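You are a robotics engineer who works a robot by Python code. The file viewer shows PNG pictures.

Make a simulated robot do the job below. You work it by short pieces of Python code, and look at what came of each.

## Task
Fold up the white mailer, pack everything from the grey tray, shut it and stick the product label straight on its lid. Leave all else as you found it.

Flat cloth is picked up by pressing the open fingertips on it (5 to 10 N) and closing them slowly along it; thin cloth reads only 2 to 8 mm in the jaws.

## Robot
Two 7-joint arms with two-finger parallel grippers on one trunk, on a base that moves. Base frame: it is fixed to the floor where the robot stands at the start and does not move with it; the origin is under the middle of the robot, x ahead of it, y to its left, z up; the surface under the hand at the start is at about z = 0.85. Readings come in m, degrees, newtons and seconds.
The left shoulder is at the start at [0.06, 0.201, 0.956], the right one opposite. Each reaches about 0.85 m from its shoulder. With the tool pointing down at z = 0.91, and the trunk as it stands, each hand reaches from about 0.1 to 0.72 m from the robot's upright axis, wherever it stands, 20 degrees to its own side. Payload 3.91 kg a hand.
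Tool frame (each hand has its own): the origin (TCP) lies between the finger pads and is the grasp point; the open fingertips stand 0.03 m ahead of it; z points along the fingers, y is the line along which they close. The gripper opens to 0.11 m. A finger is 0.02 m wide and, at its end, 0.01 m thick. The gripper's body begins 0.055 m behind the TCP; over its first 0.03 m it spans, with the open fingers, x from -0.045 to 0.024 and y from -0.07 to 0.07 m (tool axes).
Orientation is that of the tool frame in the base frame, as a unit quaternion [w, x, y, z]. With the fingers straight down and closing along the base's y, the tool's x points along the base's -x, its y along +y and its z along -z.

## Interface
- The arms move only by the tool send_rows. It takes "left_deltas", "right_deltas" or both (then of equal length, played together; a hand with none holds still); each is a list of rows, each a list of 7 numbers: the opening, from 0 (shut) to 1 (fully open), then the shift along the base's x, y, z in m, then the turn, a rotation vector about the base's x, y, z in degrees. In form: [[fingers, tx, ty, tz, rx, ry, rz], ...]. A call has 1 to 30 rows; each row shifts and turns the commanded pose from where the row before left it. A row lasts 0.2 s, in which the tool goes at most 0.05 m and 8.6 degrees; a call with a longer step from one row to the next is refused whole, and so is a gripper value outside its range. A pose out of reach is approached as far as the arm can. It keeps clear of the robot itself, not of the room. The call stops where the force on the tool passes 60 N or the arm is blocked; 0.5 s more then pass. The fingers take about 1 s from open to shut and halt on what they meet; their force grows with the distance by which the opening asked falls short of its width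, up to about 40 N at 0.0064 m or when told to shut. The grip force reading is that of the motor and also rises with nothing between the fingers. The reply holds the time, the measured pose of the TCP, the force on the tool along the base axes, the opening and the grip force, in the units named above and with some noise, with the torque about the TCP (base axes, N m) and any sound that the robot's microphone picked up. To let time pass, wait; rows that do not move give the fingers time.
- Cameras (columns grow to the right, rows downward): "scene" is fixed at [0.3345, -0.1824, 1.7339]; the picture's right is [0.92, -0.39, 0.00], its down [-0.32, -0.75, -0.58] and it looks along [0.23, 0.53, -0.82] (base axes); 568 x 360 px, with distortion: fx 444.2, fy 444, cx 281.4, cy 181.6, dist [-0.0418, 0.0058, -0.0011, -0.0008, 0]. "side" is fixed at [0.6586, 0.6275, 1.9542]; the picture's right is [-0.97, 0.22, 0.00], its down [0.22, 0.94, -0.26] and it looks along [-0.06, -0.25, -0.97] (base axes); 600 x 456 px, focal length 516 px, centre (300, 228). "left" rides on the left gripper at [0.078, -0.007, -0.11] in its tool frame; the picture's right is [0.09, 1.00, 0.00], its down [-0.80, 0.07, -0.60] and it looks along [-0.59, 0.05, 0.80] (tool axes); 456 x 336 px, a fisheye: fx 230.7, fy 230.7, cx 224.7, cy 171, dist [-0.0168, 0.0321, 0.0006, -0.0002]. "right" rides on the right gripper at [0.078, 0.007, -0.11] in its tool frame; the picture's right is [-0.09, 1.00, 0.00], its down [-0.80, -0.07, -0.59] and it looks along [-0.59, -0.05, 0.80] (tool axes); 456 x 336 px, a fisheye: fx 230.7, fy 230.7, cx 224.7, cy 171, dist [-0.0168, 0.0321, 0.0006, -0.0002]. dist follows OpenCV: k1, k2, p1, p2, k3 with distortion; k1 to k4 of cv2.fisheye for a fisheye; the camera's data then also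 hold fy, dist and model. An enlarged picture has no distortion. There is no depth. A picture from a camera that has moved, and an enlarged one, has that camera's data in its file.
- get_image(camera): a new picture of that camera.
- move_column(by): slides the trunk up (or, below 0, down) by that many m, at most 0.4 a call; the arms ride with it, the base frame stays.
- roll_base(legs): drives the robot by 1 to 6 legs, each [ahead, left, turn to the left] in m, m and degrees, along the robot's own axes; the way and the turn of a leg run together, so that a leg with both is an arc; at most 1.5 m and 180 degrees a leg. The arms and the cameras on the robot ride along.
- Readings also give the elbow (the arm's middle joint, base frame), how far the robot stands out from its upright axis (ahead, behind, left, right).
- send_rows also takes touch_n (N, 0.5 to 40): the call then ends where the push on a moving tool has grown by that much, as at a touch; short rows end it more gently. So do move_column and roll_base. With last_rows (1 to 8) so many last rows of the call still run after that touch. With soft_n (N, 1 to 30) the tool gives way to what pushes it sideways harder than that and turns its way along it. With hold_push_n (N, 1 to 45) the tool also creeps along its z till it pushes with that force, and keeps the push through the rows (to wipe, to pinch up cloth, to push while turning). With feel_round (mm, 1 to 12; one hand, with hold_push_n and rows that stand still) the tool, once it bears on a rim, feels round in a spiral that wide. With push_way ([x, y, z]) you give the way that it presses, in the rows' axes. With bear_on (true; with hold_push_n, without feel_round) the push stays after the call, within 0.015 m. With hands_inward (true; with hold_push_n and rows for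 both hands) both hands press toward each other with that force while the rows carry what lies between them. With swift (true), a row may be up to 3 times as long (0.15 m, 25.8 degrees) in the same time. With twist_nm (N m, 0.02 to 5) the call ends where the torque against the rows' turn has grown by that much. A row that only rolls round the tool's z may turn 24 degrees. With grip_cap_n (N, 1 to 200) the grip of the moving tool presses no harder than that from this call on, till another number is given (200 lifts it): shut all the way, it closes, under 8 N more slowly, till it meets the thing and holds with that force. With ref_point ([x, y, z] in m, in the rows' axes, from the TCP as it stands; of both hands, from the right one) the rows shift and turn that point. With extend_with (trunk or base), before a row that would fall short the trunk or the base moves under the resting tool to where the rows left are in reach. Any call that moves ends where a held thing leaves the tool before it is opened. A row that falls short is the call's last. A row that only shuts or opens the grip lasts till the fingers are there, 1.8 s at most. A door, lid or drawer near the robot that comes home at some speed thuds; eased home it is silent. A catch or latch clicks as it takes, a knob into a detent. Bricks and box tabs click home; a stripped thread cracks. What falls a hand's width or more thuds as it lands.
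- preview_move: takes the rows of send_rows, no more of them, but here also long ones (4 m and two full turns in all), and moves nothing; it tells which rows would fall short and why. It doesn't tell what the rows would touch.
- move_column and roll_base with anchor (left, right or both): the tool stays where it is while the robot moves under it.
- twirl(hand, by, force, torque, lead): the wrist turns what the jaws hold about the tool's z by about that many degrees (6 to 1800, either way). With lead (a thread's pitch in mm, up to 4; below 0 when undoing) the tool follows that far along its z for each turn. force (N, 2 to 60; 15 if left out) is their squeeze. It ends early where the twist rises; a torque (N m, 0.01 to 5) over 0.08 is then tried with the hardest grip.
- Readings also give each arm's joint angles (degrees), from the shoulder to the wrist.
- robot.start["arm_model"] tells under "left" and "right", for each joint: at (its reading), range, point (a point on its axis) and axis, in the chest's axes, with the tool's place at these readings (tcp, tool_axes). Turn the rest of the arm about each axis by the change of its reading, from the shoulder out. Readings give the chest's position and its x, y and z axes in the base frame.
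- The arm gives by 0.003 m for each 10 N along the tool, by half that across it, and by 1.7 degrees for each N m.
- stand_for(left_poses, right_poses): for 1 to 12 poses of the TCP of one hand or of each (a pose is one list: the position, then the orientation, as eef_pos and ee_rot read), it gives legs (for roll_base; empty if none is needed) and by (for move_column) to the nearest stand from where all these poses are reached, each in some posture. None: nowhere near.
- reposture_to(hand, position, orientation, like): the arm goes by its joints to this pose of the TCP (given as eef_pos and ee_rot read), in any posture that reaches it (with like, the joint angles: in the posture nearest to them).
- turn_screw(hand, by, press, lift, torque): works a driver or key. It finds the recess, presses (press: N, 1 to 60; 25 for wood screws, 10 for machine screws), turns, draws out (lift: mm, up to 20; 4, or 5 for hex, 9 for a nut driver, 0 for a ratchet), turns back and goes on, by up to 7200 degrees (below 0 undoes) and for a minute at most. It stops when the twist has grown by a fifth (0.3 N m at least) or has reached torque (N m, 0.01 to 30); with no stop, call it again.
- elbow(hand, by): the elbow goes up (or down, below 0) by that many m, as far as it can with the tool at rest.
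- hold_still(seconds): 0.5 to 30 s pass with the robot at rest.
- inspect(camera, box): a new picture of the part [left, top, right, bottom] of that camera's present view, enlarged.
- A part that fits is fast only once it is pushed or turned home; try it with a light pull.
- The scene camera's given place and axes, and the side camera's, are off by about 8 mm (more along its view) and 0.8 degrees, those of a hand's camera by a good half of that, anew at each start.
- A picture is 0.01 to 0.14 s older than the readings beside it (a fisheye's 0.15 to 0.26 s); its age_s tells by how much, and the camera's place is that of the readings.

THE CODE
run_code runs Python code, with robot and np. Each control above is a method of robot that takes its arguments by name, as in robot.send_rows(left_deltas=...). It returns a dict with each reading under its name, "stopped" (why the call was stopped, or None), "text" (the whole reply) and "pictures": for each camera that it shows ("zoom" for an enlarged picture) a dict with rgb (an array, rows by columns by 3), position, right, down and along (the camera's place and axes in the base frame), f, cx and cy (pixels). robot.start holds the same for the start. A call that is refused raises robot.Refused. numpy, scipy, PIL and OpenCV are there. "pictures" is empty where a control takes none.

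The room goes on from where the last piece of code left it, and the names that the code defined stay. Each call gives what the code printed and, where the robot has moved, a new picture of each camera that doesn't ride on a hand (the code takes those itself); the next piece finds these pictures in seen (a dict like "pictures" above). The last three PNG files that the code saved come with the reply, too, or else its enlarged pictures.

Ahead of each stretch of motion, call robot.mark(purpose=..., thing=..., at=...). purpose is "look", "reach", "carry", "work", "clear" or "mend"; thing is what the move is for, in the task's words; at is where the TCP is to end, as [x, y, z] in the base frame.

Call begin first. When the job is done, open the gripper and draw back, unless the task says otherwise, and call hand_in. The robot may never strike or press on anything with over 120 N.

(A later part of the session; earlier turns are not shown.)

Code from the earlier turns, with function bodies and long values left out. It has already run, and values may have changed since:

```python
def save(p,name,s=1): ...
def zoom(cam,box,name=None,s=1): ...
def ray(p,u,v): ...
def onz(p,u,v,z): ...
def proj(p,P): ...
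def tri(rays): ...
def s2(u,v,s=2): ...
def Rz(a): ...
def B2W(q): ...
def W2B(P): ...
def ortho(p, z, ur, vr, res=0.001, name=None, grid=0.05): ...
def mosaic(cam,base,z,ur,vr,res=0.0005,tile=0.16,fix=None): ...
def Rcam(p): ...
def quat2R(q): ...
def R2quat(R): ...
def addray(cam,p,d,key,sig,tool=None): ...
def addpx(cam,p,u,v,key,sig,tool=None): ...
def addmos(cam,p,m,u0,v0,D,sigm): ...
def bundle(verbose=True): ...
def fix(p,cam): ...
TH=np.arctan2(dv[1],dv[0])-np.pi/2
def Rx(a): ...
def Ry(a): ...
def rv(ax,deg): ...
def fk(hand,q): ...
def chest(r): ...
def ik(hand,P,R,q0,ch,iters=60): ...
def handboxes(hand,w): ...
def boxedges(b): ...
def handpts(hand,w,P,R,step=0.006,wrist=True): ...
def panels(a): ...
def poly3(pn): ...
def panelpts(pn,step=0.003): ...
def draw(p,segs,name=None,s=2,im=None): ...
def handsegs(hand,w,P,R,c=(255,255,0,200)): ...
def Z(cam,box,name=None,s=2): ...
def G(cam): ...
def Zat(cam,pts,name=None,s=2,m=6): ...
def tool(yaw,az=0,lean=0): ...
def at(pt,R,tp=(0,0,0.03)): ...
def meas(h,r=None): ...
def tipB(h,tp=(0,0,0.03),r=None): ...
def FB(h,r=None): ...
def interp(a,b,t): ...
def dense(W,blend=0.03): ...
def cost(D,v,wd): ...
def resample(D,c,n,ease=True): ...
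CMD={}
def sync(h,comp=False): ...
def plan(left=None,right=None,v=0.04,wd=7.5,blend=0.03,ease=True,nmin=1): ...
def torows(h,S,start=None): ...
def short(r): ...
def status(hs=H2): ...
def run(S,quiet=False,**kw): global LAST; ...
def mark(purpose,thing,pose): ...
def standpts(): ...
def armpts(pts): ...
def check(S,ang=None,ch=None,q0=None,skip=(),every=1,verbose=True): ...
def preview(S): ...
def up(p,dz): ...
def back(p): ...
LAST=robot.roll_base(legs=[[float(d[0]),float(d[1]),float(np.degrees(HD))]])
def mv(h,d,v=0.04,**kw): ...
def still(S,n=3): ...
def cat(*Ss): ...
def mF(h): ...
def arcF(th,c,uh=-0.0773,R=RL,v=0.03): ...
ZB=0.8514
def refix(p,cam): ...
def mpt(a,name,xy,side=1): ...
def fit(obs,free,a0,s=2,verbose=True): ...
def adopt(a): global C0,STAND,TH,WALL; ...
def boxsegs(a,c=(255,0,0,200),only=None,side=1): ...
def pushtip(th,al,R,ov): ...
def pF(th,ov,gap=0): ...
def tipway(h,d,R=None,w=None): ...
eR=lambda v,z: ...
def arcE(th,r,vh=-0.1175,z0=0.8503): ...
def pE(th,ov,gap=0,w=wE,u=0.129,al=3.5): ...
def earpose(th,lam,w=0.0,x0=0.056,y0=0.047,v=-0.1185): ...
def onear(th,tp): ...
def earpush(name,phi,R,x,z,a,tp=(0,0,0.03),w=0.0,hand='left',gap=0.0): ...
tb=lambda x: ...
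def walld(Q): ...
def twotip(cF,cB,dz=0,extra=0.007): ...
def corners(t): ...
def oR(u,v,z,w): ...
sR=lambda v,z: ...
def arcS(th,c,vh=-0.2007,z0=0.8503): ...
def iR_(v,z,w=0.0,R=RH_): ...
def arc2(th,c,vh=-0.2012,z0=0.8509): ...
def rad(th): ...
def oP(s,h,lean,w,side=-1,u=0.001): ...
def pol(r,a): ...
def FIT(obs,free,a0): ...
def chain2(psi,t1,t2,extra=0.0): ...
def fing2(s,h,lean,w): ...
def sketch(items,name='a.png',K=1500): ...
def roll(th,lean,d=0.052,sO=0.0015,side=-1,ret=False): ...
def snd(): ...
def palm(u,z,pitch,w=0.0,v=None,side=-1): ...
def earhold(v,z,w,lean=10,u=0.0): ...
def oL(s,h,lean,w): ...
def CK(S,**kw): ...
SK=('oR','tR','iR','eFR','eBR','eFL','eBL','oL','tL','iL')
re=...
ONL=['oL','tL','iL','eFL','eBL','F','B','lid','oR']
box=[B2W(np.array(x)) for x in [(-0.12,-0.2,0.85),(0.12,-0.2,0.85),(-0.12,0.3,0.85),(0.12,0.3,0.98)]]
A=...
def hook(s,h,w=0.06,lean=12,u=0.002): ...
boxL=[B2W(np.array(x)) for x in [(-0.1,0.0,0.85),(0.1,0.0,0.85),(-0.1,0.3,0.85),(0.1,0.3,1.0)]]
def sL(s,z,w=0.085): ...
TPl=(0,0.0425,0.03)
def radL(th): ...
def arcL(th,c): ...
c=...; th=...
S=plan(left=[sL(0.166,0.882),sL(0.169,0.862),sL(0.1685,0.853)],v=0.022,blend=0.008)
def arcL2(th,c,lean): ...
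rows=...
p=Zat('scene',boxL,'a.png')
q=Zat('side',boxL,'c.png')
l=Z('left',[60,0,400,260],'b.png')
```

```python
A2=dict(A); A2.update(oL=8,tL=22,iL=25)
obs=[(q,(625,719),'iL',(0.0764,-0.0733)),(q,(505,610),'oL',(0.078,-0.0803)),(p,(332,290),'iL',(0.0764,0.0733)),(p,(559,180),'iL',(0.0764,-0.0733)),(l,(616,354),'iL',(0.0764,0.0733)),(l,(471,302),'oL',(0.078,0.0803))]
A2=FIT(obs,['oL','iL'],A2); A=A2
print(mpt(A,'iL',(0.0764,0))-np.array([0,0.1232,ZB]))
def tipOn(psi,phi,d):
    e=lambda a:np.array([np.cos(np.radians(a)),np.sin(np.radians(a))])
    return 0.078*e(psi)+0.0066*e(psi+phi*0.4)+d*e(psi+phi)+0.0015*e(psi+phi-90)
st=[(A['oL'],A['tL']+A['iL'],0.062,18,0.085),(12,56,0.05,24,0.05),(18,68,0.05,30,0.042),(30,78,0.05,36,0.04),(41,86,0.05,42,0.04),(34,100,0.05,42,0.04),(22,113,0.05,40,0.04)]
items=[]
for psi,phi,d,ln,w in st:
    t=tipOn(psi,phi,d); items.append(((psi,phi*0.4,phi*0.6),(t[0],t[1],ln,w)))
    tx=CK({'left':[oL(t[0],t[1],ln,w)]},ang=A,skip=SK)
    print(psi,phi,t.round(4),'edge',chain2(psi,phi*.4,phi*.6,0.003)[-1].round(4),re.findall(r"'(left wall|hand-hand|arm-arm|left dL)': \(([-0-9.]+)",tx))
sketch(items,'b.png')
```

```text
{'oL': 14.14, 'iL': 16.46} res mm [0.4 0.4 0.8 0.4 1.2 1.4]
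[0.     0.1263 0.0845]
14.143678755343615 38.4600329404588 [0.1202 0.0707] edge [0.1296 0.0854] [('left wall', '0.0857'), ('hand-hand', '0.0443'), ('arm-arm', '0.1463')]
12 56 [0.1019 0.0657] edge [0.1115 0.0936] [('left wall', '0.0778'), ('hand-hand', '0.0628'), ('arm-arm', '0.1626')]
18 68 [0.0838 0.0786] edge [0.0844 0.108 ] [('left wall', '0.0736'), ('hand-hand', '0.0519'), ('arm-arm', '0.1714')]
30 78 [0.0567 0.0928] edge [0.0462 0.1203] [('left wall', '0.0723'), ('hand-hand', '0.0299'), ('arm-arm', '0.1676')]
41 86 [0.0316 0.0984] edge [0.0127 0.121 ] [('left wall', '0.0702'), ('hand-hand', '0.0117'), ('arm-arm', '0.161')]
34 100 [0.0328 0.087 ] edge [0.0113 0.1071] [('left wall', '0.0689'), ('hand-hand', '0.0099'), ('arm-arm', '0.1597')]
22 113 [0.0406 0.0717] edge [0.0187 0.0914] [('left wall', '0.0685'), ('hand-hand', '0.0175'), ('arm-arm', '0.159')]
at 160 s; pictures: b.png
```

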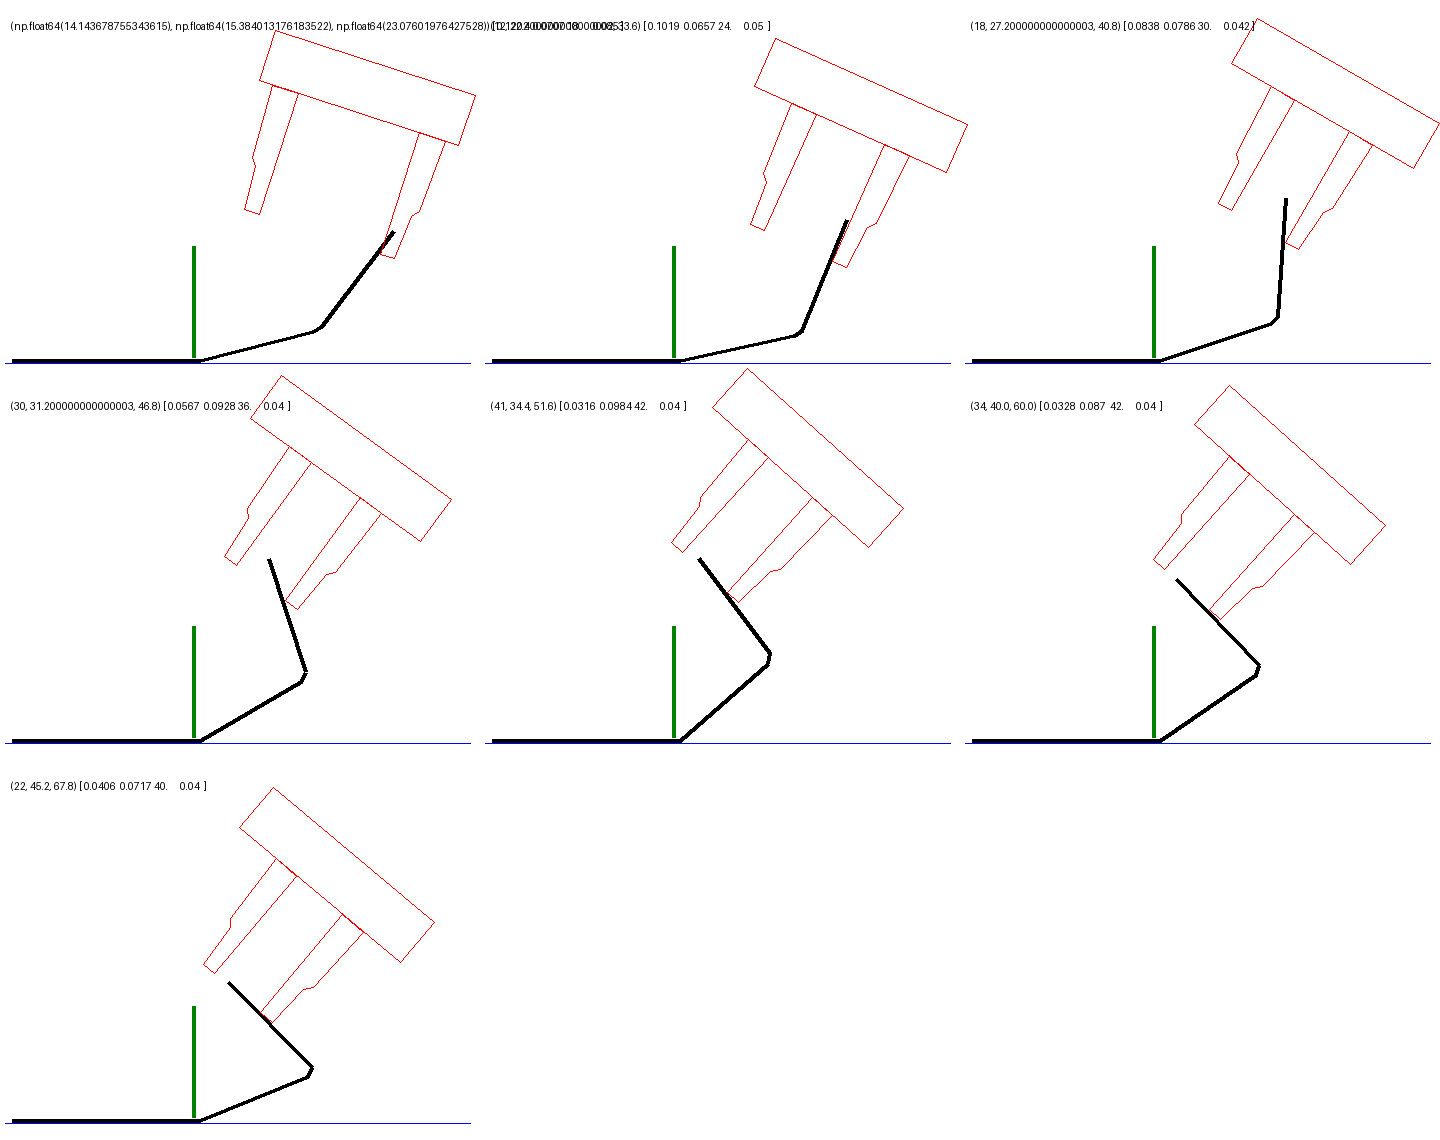

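```python
def pinchL(psi,th,w=0.0,d=0.051,off=0.0):
    e=lambda a:np.array([np.cos(np.radians(a)),np.sin(np.radians(a))])
    M=0.078*e(psi)+0.0066*e((psi+th)/2)+d*e(th)+off*e(th+90)
    return at((0,0.1232+M[0],ZB+M[1]),tool(0,90,90-th))+(w,)
for psi,th in [(17,63),(40,70),(60,76),(70,80),(76,80),(76,85),(82,78),(42,58)]:
    tx=CK({'left':[pinchL(psi,th)]},ang=A,skip=SK)
    print(psi,th,tb(pinchL(psi,th)),re.findall(r"'(left wall|hand-hand|arm-arm|left dL|left tuck|left lid)': \(([-0-9.]+)",tx))
```

```text
17 63 [-0.      0.226   0.9239] [('left wall', '0.064'), ('hand-hand', '0.1117'), ('arm-arm', '0.1939')]
40 70 [-0.      0.2042  0.9549] [('left wall', '0.0838'), ('hand-hand', '0.0841'), ('arm-arm', '0.1606')]
60 76 [0.     0.177  0.9746] [('left wall', '0.0972'), ('hand-hand', '0.0552'), ('arm-arm', '0.128')]
70 80 [0.     0.1604 0.9813] [('left wall', '0.106'), ('hand-hand', '0.0324'), ('arm-arm', '0.1077')]
76 80 [0.     0.1523 0.9838] [('left wall', '0.108'), ('hand-hand', '0.0244'), ('arm-arm', '0.1031')]
76 85 [0.     0.1476 0.9844] [('left wall', '0.1164'), ('hand-hand', '0.0117'), ('arm-arm', '0.0875')]
82 78 [0.     0.1458 0.985 ] [('left wall', '0.1069'), ('hand-hand', '0.021'), ('arm-arm', '0.104')]
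42 58 [0.     0.2124 0.9519] [('left wall', '0.0598'), ('hand-hand', '0.0934'), ('arm-arm', '0.2018')]
at 160 s; pictures: none, as the robot has not moved
```

```python
def padL(psi,th,w,d=0.051): return pinchL(psi,th,w,d,off=w/2-0.0015)
ws=[0.073,0.061,0.049,0.037,0.026,0.016,0.008,0.003,0.003]
rows=[]
a0=np.array([0.121,0.057,18]); a1=np.array([0.1045,0.0713,27])
for i,w in enumerate(ws):
    f=min(1,(i+1)/5); a=a0+(a1-a0)*f
    rows.append(oL(a[0],a[1],a[2],w))
rows=[(a[0],a[1],rows[min(i+1,len(rows)-1)][2]) for i,a in enumerate(rows)]
rows[-2]=(rows[-2][0],rows[-2][1],0.0); rows[-1]=(rows[-1][0],rows[-1][1],0.0)
print(tb(rows[-1]),tb(pinchL(17,63)))
mark('reach','left inner wall of the mailer',rows[-1])
run({'left':rows})
p=Zat('scene',boxL,'a.png'); q=Zat('side',boxL,'c.png'); l=Z('left',[60,0,400,260],'b.png')
A2=dict(A); A2.update(oL=17,tL=23,iL=23)
draw(q,boxsegs(A2,only=ONL),'c.png'); draw(l,boxsegs(A2,only=ONL),'b.png')
```

```text
[-0.      0.2264  0.9234] [-0.      0.226   0.9239]
t 161.4 stopped: None | left joints allow a turn about the tool's z of: [210.0, -230.0]
left tipB [-0.0007  0.2235  0.9244] F [-0.9 -3.9 -1. ] T [-0.36 -0.07  0.03] w 0.0021 gf 39.7 err mm [-0.9 -2.5  0.8] 0.9deg elb [-0.29   0.285  1.242] q [  6  23  -1  86   7  75 -18]
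at 161 s; pictures: scene, side, a.png, c.png, b.png
```

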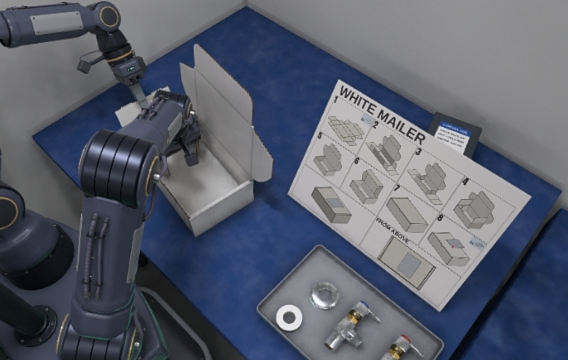

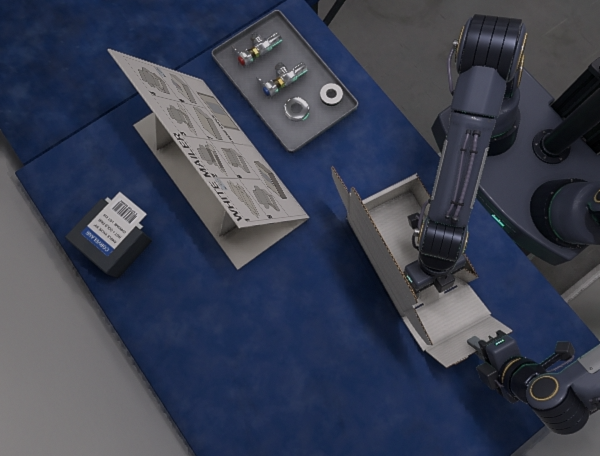

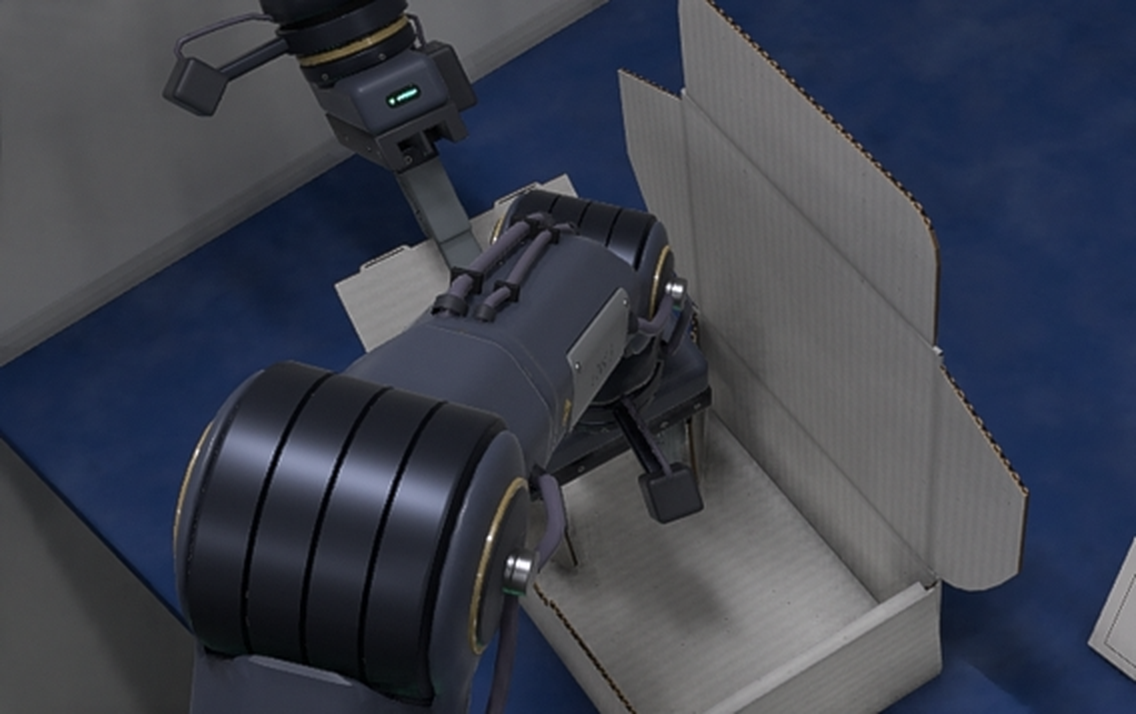

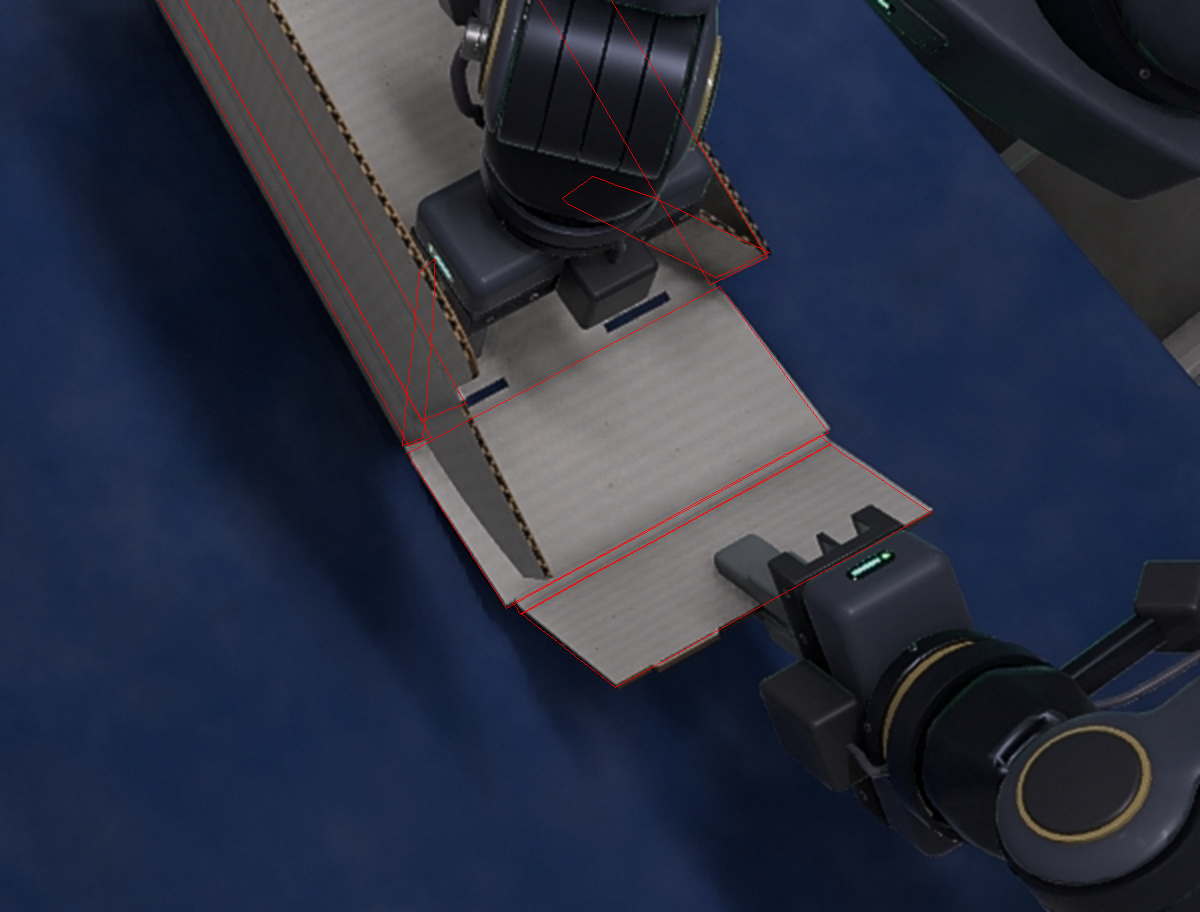

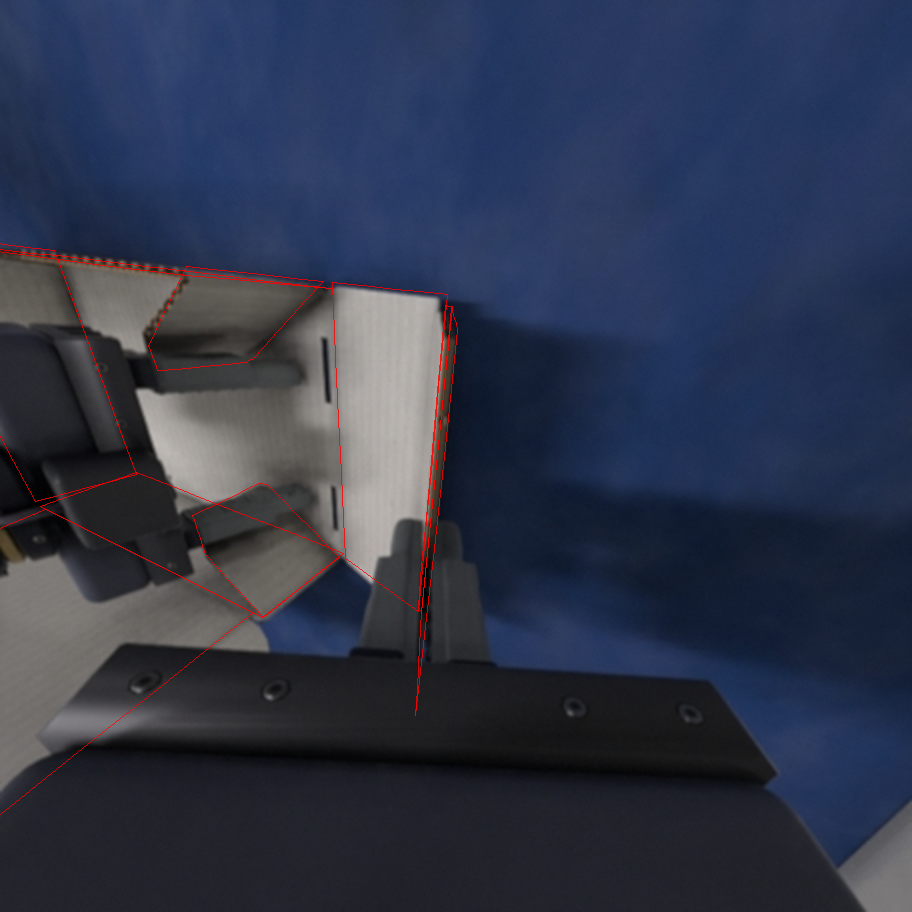

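```python
path=[(22,64),(30,66.5),(39,69),(48,71.5),(57,74),(65,76),(72,77.5),(77,78.5)]
rows=[pinchL(a,b,0.0,0.0495) for a,b in path]
mark('work','left side wall of the mailer',rows[-1])
run({'left':rows}); status(('right',)); print(snd())
p=Zat('scene',boxL,'a.png'); q=Zat('side',boxL,'c.png')
A2=dict(A); A2.update(oL=77,tL=1,iL=0.5)
draw(q,boxsegs(A2,only=ONL),'c.png')
```

```text
t 163.5 stopped: None | left joints allow a turn about the tool's z of: [190.0, -220.0]
left tipB [0.0005 0.1511 0.9805] F [  1.9  -3.8 -23.2] T [ 0.17 -0.08  0.01] w 0.0021 gf 40.2 err mm [ 0.3 -1.1 -1.9] 0.4deg elb [-0.307  0.247  1.265] q [-14  20   1  86  -9  78   8]
right tipB [0.0007 0.0928 0.8541] F [-3.2 -0.2 28.7] T [-0.08  0.38  0.07] w 0.0634 gf 0.1 err mm [-0.2 -2.4  7.4] 0.3deg elb [-0.163 -0.18   1.241] q [-37  41  -5  92  -3  48 -45]
{}
at 164 s; pictures: scene, side, a.png, c.png
```

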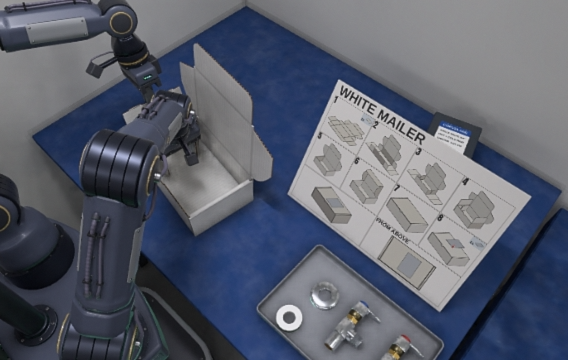

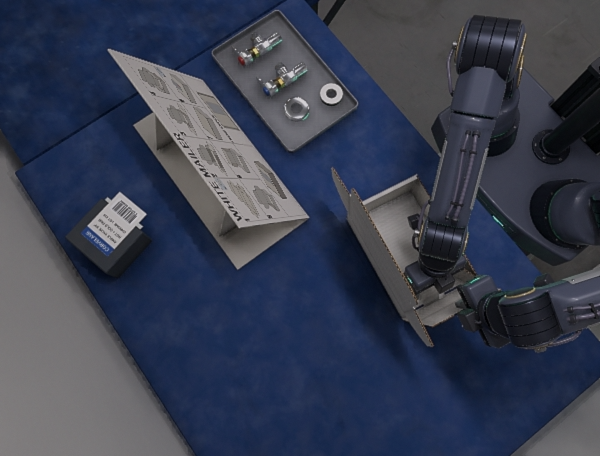

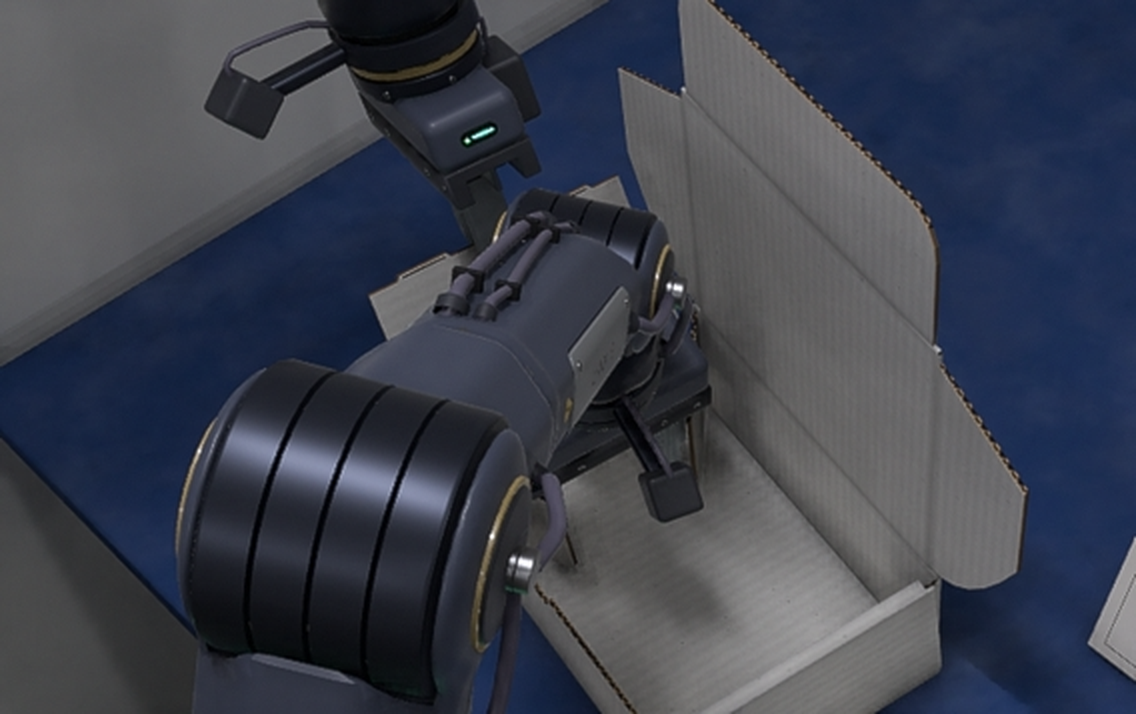

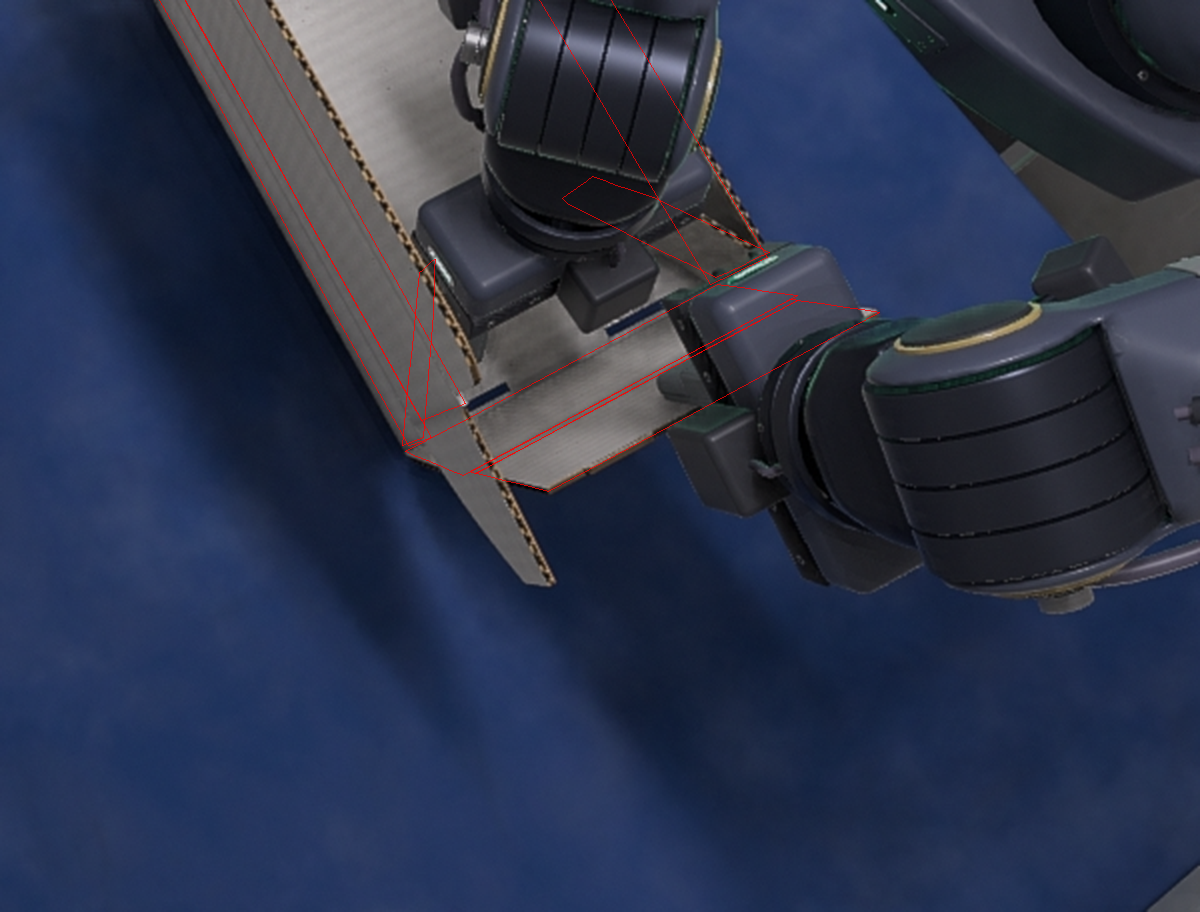

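```python
path=[(75,77,0.0465),(69,73,0.046),(61,67,0.046),(53,61,0.046),(47,56,0.046)]
rows=[pinchL(a,b,0.0,d) for a,b,d in path]
rows+=[pinchL(45,54.5,0.016,0.047),pinchL(45,54.5,0.016,0.055),pinchL(45,54.5,0.016,0.068),pinchL(45,54.5,0.016,0.078),pinchL(45,54.5,0.016,0.084)]
mark('clear','left side wall of the mailer',rows[-1])
run({'left':rows}); status(('right',)); print(snd())
p=Zat('scene',boxL,'a.png'); q=Zat('side',boxL,'c.png'); l=Z('left',[60,0,400,260],'b.png')
```

```text
t 166.7 stopped: None | left joints allow a turn about the tool's z of: [210.0, -200.0]
left tipB [-0.0004  0.229   0.9804] F [-0.   0.3  0.3] T [-0.03 -0.   -0.01] w 0.0161 gf 0.1 err mm [-0.5 -2.5  0.4] 0.4deg elb [-0.295  0.293  1.243] q [  8  23   0  78  14  87 -19]
right tipB [0.0012 0.0949 0.8549] F [-0.2  0.7 29.1] T [ 0.    0.31 -0.01] w 0.0634 gf 0.1 err mm [ 0.2 -0.4  8.2] 0.4deg elb [-0.165 -0.182  1.24 ] q [-37  41  -5  92  -3  48 -45]
{}
at 167 s; pictures: scene, side, a.png, c.png, b.png
```

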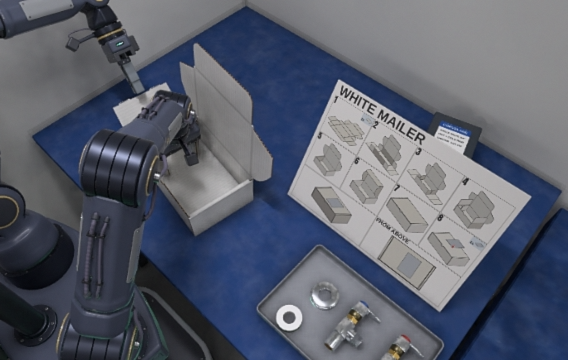

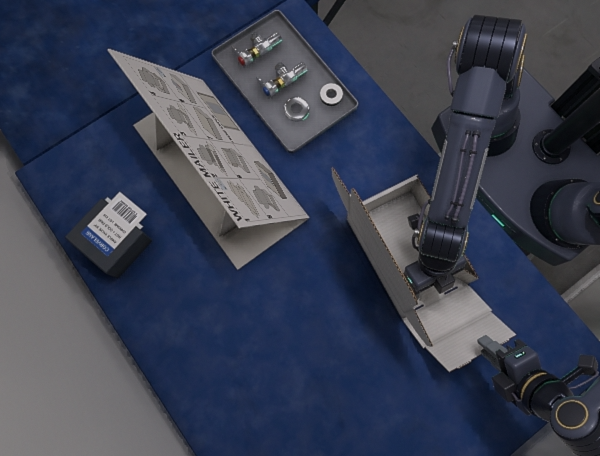

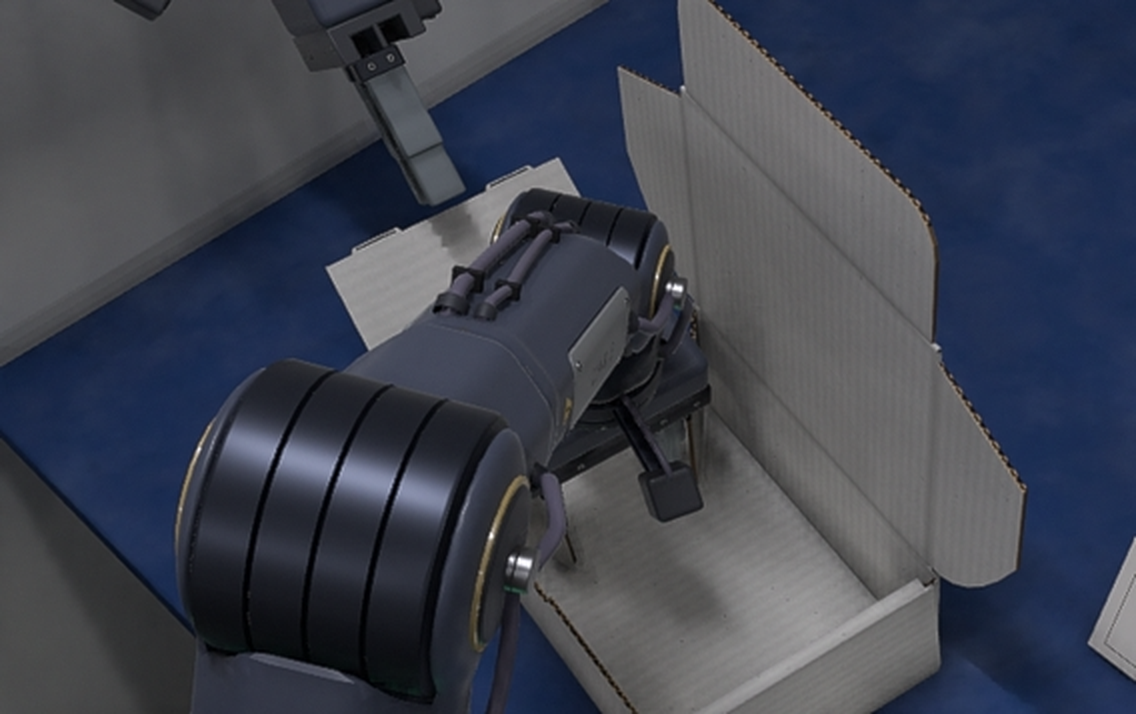

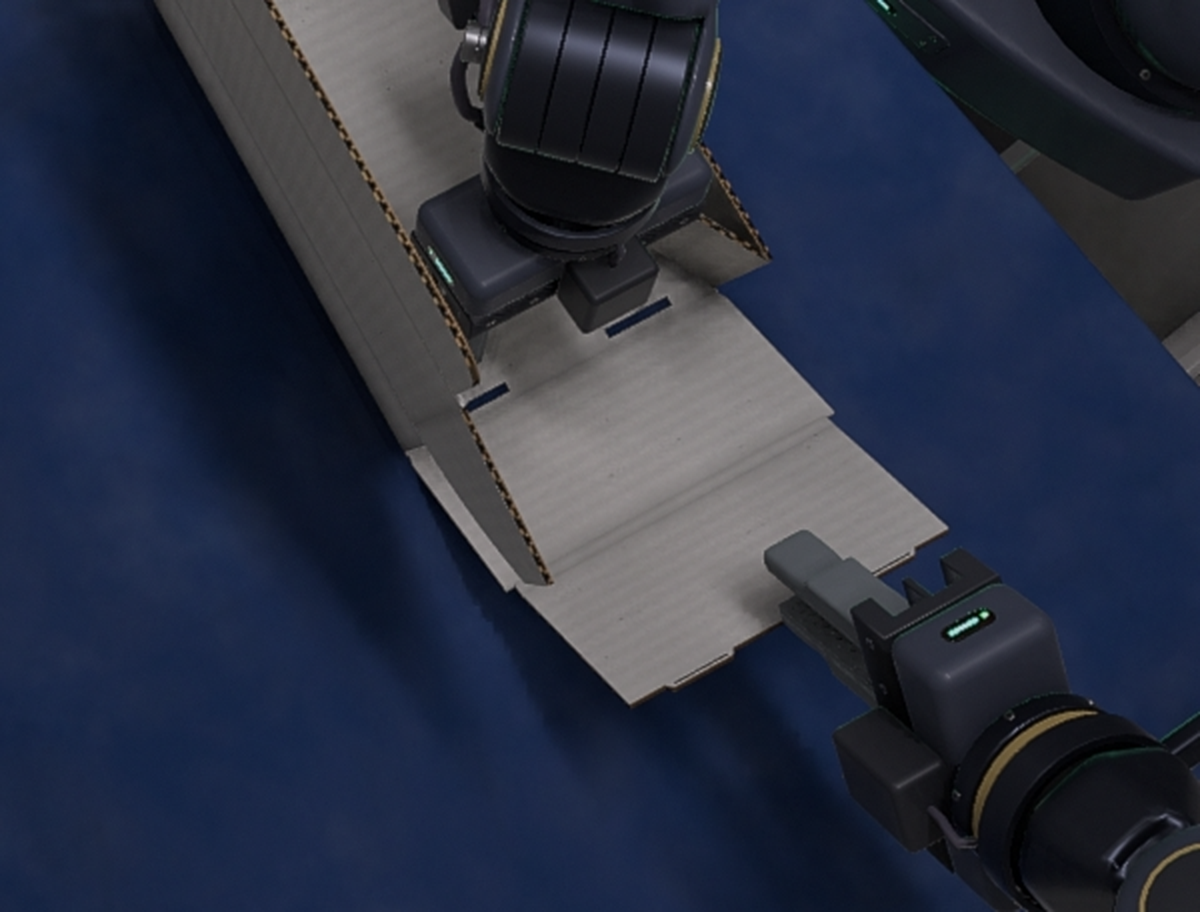

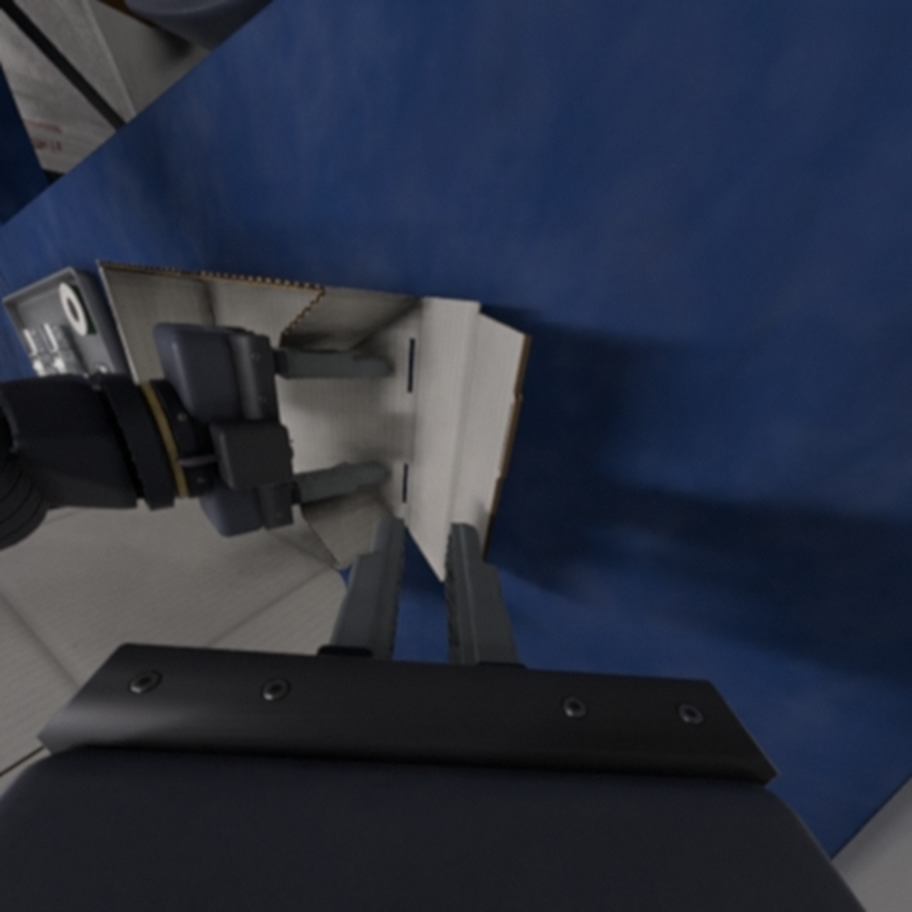

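```python
A2=dict(A); A2.update(oL=40,tL=3,iL=3,du=0,dv=0,rot=0)
obs=[(q,(632,706),'iL',(0.0764,-0.0733)),(q,(948,527),'iL',(0.0764,0.0733)),(q,(509,591),'oL',(0.078,-0.0803)),(q,(833,412),'oL',(0.078,0.0803)),(q,(720,291),'oL',(0,0.0803)),(p,(327,268),'iL',(0.0764,0.0733)),(p,(558,157),'iL',(0.0764,-0.0733)),(l,(529,337),'iL',(0.0764,0.0733)),(l,(481,302),'oL',(0.078,0.0803)),(p,(940,668),'oR',(0,0.0803))]
A2=FIT(obs,['oL','iL','du','dv','rot'],A2)
A=A2; r_=adopt(A)
if isinstance(r_,dict): A=r_
print(A); print(chain2(A['oL'],A['tL'],A['iL']))
```

```text
{'oL': 33.01, 'iL': 14.08, 'du': 0.65, 'dv': 1.49, 'rot': -0.08} res mm [1.  0.8 1.6 0.2 0.6 0.9 0.1 1.3 0.4 1.1]
box frame [0.3847 0.4528 0.    ] 13.953706905574087
{'F': np.float64(90.50758147393628), 'eBR': 90, 'B': np.float64(84.9748684429246), 'lid': -1.5, 'eFL': 145, 'eBL': 145, 'eFR': 90, 'oR': 90, 'tR': 88, 'iR': 92, 'oL': np.float64(33.00540762971783), 'tL': 3, 'iL': np.float64(14.076816239113427)}
[array([0., 0.]), array([0.0654, 0.0425]), array([0.0708, 0.0464]), array([0.1198, 0.105 ])]
at 167 s; pictures: none, as the robot has not moved
```

```python
sync('left')
def tipL(s,h,lean,w): return at((0,0.1232+s,ZB+h),tool(0,90,lean))+(w,)
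Lr=[tipL(0.113,0.125,35,0.028),tipL(0.121,0.116,35,0.028),tipL(0.122,0.108,35,0.028),tipL(0.116,0.100,35,0.024),tipL(0.110,0.092,35,0.016),tipL(0.1065,0.087,35,0.006),tipL(0.1065,0.087,35,0.0),tipL(0.1065,0.087,35,0.0),tipL(0.1065,0.087,35,0.0)]
P,R,w=CMD['right']
Rr=[(P+np.array([0,0,dz]),R,ww) for dz,ww in [(0.003,0.064),(0.006,0.06),(0.007,0.05),(0.007,0.04),(0.007,0.03),(0.007,0.02),(0.007,0.01),(0.007,0.002),(0.007,0.002)]]
S={'left':Lr,'right':Rr}
print(CK(S,ang=A,skip=SK))
mark('reach','left inner wall of the mailer',Lr[-1])
run(S); print(snd())
p=Zat('scene',boxL,'a.png'); q=Zat('side',boxL,'c.png'); l=Z('left',[60,0,400,260],'b.png')
```

```text
9 rows {'left -ikerr': (-0.0002, 0), 'left jmargin': (27.5475, (0, 6)), 'left wall': (0.0158, 2), 'left stand': (0.4153, 5), 'left table': (0.0809, 5), 'right -ikerr': (-0.0001, 0), 'right jmargin': (60.5917, (0, 4)), 'right wall': (0.3456, 8), 'right stand': (0.2114, 0), 'right table': (-0.003, 0), 'right base': (0.0009, 2), 'hand-hand': (0.1095, 0), 'arm-arm': (0.221, 5)}
{'left': array([ 10,  25,   0,  82,  13,  81, -22]), 'right': array([-37,  42,  -5,  91,  -3,  48, -45])}
t 169.3 stopped: None | left joints allow a turn about the tool's z of: [160.0, -210.0] | right joints allow a turn about the tool's z of: [260.0, -160.0]
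left tipB [-0.0001  0.2299  0.9382] F [ 0.2 -2.3 -0.3] T [-0.21 -0.08 -0.14] w 0.0018 gf 40.0 err mm [-0.1  0.4 -0.4] 0.5deg elb [-0.288  0.294  1.236] q [ 10  25   0  82  14  82 -22]
right tipB [-0.0016  0.0924  0.8557] F [-2.7  0.7 14.7] T [ 0.03  0.08 -0.02] w 0.0002 gf 3.2 err mm [-1.8 -1.3  2. ] 0.5deg elb [-0.167 -0.187  1.242] q [-37  41  -5  92  -4  47 -45]
{}
at 169 s; pictures: scene, side, a.png, c.png, b.png
```

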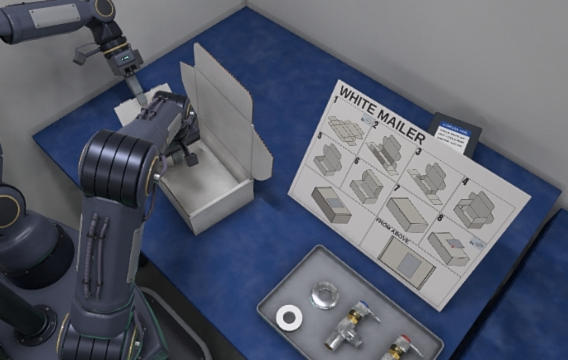

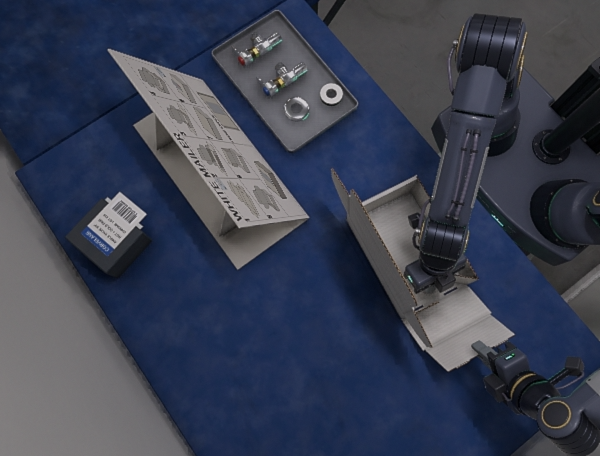

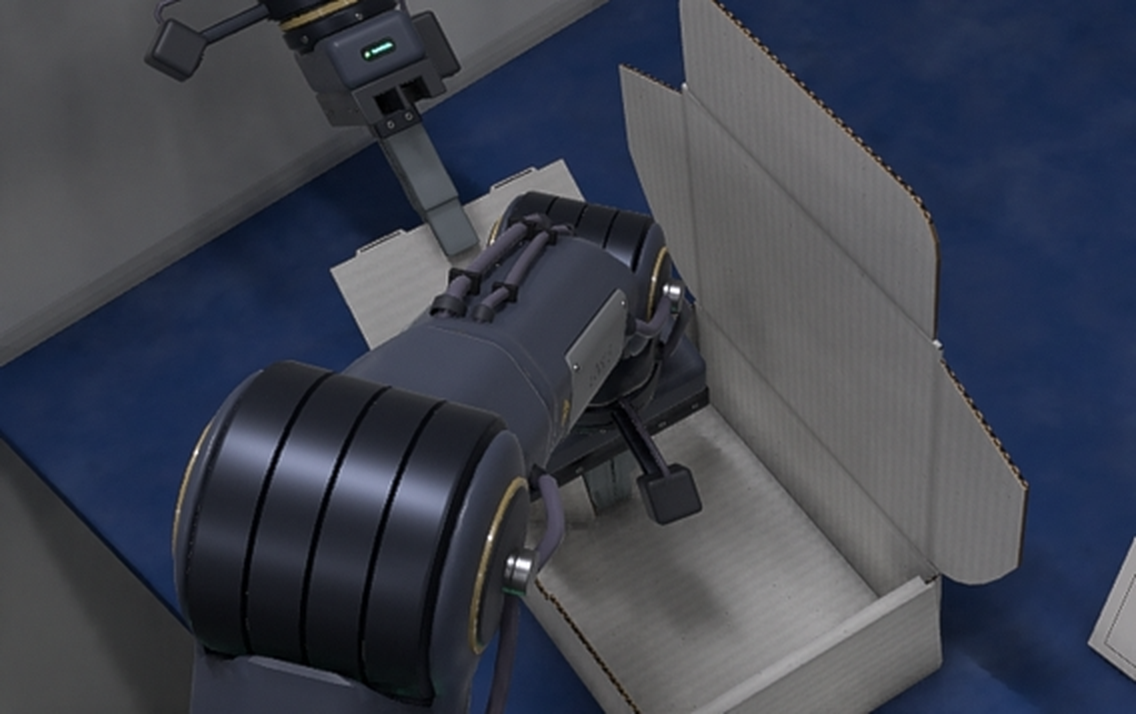

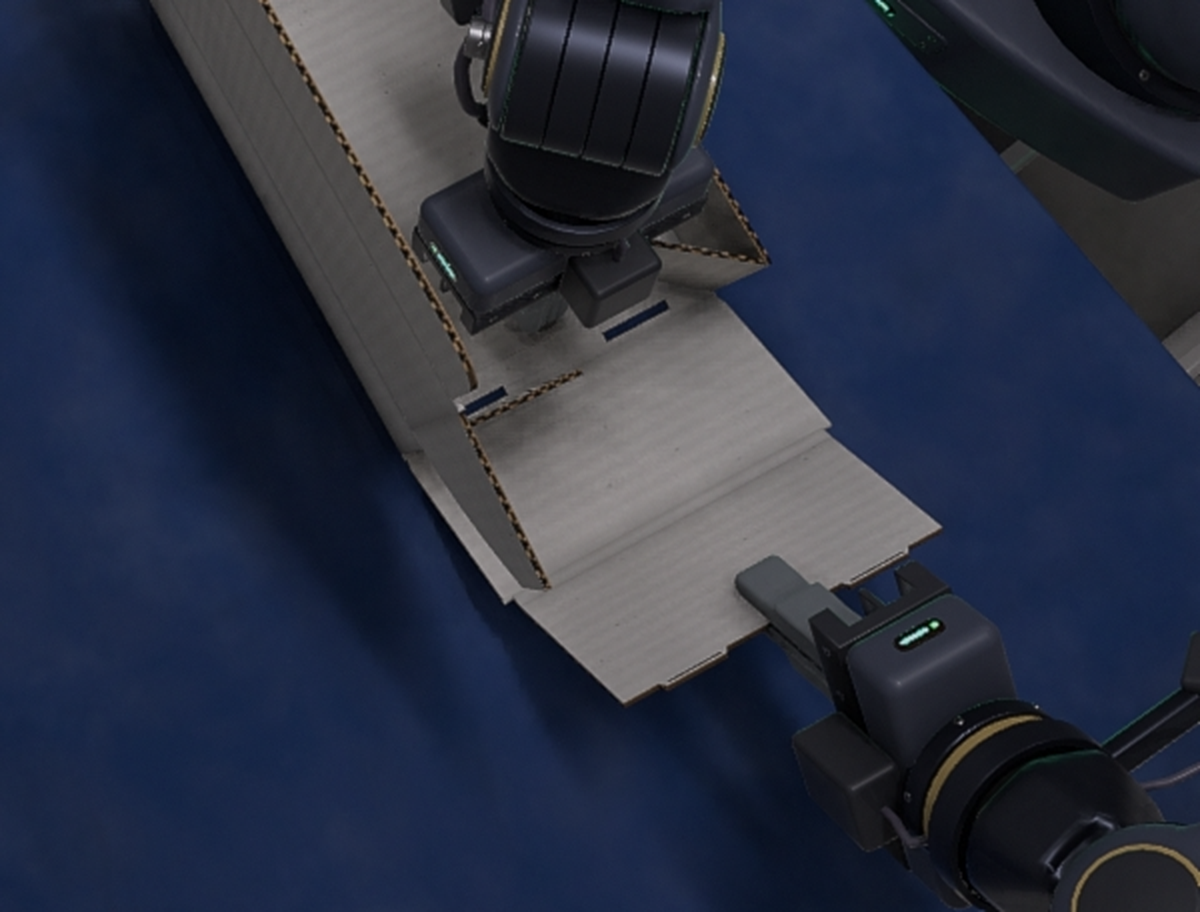

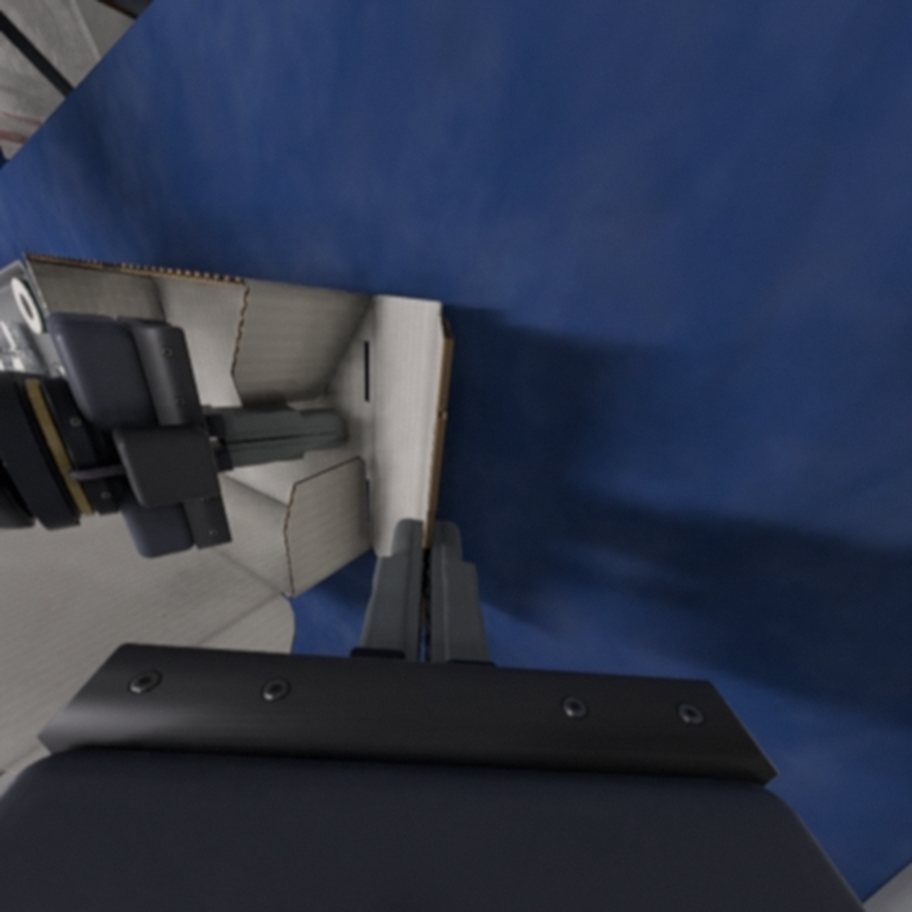

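```python
P,R,w=CMD['right']
dv=Rz(TH)@np.array([0,-1,0.])
Rw=[(P+np.array([0,0,0.017])+dv*0.004,R,0.0),(P+np.array([0,0,0.022])+dv*0.07,R,0.0),(P+np.array([0,0,0.018])+dv*0.138,R,0.0),(P+np.array([0,0,0.009])+dv*0.142,R,0.0)]
S=plan(right=Rw,v=0.03,blend=0.01)
print(CK(S,ang=A,skip=('eFL','eBL','oL','tL','iL')))
mark('reach','floor of the mailer',Rw[-1])
run(S); print(snd())
run({'right':[CMD['right']]*5},hold_push_n=25,bear_on=True,push_way=[0,0,-1])
status(('left',))
p=Zat('scene',box,'a.png'); q=Zat('side',boxL,'c.png'); l=Z('left',[60,0,400,260],'b.png')
```

```text
7 rows {'right -ikerr': (-0.0002, 0), 'right jmargin': (44.6901, (6, 4)), 'right wall': (0.3493, 0), 'right stand': (0.1478, 6), 'right table': (0.01, 6), 'hand-hand': (0.1226, 0), 'arm-arm': (0.2223, 0), 'right base': (0.0087, 6)}
{'right': array([-25,  25,  -7, 107,  -4,  47, -59])}
t 171.3 stopped: None | right joints allow a turn about the tool's z of: [290.0, -160.0]
right tipB [-0.0007 -0.0519  0.8576] F [-0.   0.4  0. ] T [-0.01 -0.02  0.01] w 0.0002 gf 0.0 err mm [-0.8 -3.5 -5. ] 0.4deg elb [-0.197 -0.28   1.266] q [-24  25  -6 109  -5  46 -60]
{}
t 172.5 stopped: None | right joints allow a turn about the tool's z of: [290.0, -160.0]
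right tipB [-0.0001 -0.0518  0.8554] F [-3.7 -2.5 24.8] T [-0.11  0.16  0.  ] w 0.0002 gf 0.2 err mm [-0.6 -1.3  7.3] 0.0deg elb [-0.195 -0.279  1.265] q [-23  25  -6 109  -5  45 -60]
left tipB [-0.0005  0.2317  0.939 ] F [1.8 0.9 1. ] T [-0.03 -0.08 -0.05] w 0.0018 gf 40.5 err mm [-0.5  2.1  0.5] 0.4deg elb [-0.288  0.297  1.233] q [ 10  25   0  82  14  82 -22]
at 173 s; pictures: scene, side, a.png, c.png, b.png
```

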